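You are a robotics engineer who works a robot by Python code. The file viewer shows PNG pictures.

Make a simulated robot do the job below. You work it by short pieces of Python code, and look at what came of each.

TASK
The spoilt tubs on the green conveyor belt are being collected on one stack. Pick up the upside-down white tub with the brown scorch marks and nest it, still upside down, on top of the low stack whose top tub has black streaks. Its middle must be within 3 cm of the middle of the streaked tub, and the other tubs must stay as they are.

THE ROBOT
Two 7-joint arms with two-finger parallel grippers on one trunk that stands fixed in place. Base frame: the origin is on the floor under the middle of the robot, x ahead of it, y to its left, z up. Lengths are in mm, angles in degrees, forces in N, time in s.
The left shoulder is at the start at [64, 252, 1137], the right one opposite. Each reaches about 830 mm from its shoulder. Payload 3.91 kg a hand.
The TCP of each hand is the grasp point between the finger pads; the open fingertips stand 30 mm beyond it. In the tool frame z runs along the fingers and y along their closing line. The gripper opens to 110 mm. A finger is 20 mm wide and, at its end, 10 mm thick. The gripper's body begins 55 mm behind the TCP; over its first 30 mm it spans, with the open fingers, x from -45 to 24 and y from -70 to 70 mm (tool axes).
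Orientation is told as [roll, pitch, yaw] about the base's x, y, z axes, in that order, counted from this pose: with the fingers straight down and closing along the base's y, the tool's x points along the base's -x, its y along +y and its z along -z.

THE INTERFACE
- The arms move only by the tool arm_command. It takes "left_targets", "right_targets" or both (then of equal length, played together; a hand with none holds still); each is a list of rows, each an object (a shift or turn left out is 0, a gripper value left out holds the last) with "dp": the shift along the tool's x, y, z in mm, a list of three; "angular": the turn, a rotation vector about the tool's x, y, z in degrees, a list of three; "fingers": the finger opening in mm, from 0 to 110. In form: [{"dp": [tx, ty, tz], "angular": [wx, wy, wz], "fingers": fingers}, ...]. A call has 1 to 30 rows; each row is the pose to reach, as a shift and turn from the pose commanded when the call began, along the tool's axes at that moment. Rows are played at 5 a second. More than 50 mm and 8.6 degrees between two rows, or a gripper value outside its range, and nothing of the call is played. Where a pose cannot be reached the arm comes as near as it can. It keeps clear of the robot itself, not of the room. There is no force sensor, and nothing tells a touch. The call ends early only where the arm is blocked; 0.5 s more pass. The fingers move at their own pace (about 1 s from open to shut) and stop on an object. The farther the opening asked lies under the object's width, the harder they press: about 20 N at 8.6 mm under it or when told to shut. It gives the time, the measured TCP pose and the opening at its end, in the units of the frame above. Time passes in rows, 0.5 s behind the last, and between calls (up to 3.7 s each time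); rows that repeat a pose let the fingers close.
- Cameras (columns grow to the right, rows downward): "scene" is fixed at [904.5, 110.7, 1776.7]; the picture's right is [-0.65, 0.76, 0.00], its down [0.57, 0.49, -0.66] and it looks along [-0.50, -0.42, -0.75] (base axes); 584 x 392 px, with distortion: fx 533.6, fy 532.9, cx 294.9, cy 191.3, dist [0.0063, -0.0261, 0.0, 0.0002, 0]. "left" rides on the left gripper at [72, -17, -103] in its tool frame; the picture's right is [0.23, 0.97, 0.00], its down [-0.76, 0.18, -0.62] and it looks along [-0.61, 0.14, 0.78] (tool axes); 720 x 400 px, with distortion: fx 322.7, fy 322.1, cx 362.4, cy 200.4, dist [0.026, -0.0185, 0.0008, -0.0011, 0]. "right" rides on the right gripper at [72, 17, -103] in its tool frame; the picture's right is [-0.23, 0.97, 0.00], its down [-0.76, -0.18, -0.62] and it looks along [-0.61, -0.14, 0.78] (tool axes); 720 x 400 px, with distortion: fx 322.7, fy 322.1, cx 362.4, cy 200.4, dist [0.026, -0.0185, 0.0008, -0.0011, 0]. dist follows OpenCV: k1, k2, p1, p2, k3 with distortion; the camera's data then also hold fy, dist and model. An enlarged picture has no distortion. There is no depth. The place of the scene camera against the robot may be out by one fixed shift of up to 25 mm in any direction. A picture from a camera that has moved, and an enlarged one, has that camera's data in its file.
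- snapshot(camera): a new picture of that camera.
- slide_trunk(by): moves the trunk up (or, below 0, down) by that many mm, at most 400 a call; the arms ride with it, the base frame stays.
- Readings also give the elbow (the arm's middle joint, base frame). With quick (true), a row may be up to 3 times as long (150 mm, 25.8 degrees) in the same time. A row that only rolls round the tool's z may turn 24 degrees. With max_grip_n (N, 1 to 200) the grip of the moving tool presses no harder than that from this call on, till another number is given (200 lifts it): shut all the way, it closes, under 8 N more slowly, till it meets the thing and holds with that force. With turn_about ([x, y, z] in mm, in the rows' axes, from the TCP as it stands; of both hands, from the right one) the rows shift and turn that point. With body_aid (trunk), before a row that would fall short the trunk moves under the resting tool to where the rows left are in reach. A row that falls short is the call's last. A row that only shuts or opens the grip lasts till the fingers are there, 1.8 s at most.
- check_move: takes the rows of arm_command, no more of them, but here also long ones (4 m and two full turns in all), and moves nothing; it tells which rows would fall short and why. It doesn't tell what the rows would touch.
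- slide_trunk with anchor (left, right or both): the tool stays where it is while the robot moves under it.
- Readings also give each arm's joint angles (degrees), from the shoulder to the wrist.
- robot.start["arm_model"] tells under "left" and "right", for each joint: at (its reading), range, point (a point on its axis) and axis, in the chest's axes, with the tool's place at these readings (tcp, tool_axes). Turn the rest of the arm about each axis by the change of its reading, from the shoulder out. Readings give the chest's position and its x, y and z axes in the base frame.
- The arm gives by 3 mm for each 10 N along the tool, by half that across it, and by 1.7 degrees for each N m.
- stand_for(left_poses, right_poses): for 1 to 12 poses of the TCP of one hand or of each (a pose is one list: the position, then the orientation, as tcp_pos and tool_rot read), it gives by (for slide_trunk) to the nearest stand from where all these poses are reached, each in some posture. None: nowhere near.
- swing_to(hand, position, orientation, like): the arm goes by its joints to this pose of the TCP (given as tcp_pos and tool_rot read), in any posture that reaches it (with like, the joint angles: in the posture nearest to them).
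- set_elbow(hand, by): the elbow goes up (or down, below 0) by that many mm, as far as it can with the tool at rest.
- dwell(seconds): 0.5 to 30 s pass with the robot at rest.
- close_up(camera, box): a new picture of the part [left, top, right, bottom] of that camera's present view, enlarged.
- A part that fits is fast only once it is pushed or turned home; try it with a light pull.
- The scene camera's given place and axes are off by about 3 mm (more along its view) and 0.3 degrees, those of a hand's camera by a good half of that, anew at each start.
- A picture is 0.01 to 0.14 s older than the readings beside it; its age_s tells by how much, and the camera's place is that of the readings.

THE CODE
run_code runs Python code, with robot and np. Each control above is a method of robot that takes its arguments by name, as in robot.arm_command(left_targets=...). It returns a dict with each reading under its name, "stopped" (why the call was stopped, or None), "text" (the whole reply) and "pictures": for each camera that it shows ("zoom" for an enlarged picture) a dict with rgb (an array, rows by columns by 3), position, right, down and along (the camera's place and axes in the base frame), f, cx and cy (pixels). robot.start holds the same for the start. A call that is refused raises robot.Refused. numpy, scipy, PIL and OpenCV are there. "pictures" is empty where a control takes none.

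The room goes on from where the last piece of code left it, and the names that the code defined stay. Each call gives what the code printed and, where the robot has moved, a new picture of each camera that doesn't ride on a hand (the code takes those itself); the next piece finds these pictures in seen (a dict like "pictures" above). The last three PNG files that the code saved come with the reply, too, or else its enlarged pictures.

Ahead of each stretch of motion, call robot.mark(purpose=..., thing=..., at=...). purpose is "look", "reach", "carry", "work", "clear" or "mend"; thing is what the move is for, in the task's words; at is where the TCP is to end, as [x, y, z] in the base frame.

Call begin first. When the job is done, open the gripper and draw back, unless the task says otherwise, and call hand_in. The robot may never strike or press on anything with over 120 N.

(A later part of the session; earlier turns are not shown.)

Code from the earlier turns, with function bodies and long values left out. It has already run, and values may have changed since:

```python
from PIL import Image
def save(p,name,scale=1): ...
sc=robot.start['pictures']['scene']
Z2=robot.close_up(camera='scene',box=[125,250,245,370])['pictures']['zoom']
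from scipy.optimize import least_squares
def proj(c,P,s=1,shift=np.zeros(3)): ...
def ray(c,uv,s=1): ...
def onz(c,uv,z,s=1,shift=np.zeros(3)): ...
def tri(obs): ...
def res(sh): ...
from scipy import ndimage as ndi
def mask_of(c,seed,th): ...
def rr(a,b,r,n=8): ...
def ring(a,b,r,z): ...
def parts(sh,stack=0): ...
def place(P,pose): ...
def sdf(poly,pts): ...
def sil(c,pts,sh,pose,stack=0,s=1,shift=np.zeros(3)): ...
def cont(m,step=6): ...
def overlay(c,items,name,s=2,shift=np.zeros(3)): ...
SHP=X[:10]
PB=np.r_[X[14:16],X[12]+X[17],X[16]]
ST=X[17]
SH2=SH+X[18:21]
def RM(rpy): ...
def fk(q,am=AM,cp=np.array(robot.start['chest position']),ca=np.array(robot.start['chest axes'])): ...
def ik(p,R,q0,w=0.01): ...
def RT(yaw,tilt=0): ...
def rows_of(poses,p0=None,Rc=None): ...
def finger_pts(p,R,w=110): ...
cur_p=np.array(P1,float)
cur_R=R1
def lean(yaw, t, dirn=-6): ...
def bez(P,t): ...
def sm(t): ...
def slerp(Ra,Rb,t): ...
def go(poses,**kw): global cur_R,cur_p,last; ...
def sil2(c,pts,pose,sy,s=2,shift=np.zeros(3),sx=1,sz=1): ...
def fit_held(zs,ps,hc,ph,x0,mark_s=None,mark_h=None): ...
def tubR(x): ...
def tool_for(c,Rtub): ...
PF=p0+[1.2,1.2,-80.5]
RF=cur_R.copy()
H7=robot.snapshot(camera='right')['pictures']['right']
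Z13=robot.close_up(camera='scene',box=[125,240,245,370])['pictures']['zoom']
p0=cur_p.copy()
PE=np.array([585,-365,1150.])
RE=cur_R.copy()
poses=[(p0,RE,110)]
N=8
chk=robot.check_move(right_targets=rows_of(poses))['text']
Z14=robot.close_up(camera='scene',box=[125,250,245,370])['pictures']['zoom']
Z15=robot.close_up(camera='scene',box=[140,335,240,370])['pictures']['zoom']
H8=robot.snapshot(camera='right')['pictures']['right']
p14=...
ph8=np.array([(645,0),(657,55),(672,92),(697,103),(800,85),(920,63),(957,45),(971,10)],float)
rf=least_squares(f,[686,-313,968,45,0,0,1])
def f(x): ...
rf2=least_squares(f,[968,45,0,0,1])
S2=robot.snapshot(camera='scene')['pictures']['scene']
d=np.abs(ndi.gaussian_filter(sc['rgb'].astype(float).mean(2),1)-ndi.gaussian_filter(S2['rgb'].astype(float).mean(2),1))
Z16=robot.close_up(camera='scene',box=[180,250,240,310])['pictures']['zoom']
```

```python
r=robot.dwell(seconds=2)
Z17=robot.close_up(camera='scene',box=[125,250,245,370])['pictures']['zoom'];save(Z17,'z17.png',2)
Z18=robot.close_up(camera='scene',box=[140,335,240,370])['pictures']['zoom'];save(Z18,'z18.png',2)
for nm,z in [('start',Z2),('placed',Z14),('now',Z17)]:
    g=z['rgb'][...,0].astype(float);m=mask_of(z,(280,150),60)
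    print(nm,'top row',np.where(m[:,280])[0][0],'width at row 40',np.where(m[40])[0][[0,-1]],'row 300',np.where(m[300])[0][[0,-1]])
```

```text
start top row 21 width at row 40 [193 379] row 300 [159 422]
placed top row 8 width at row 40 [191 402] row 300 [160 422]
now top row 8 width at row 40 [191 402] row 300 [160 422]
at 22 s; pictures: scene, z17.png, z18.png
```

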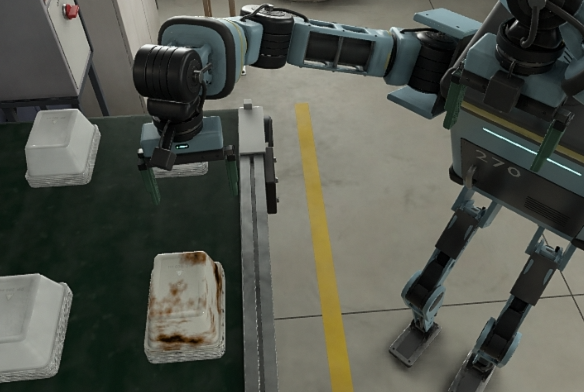

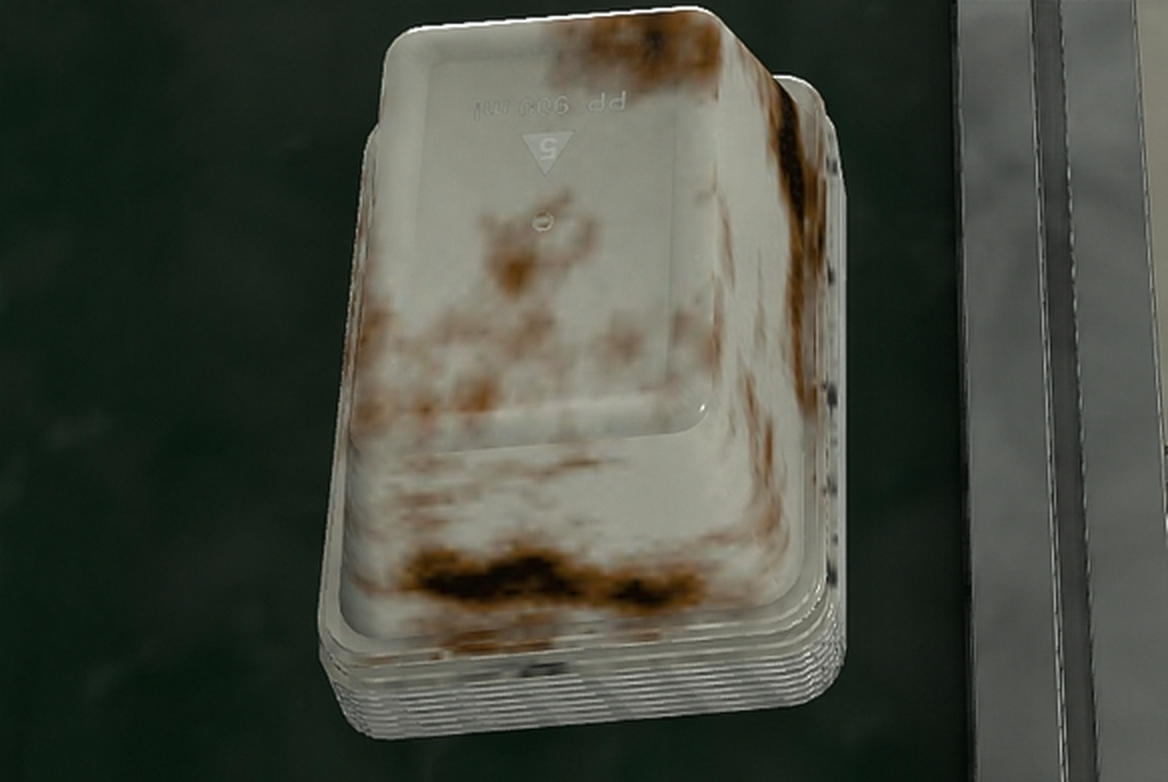

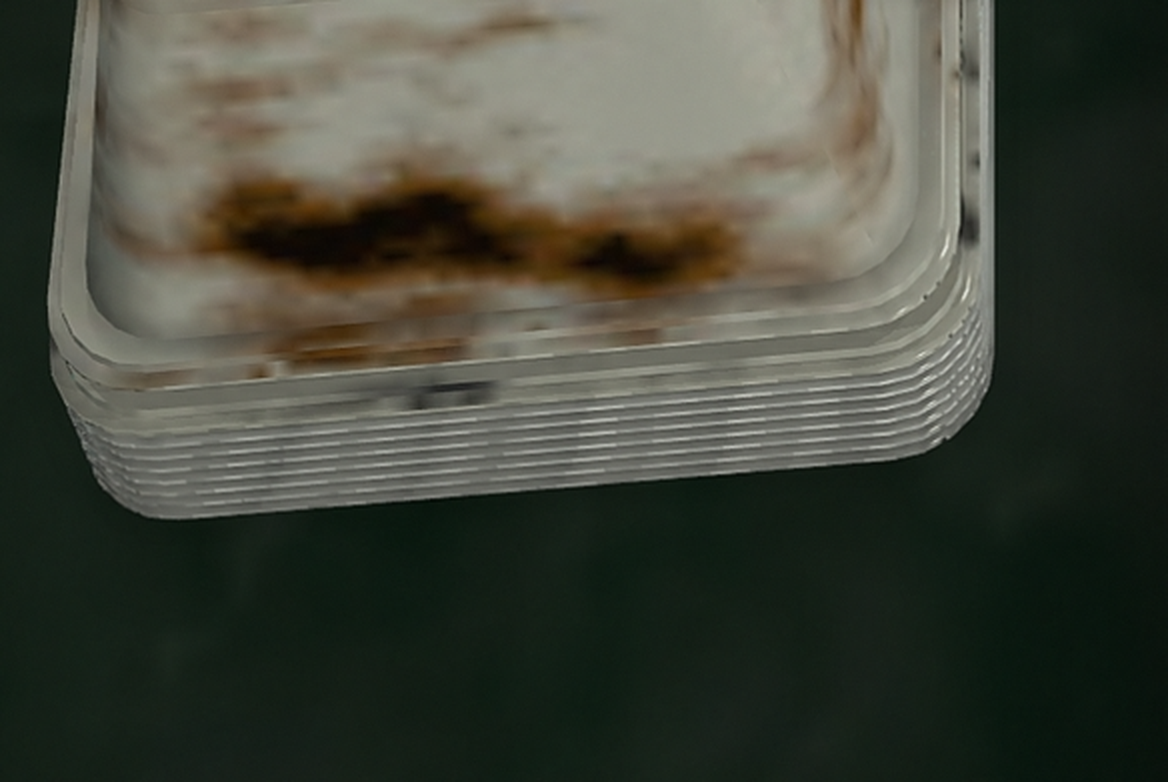

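Request:
hand_in()

```text
Handed in.
```

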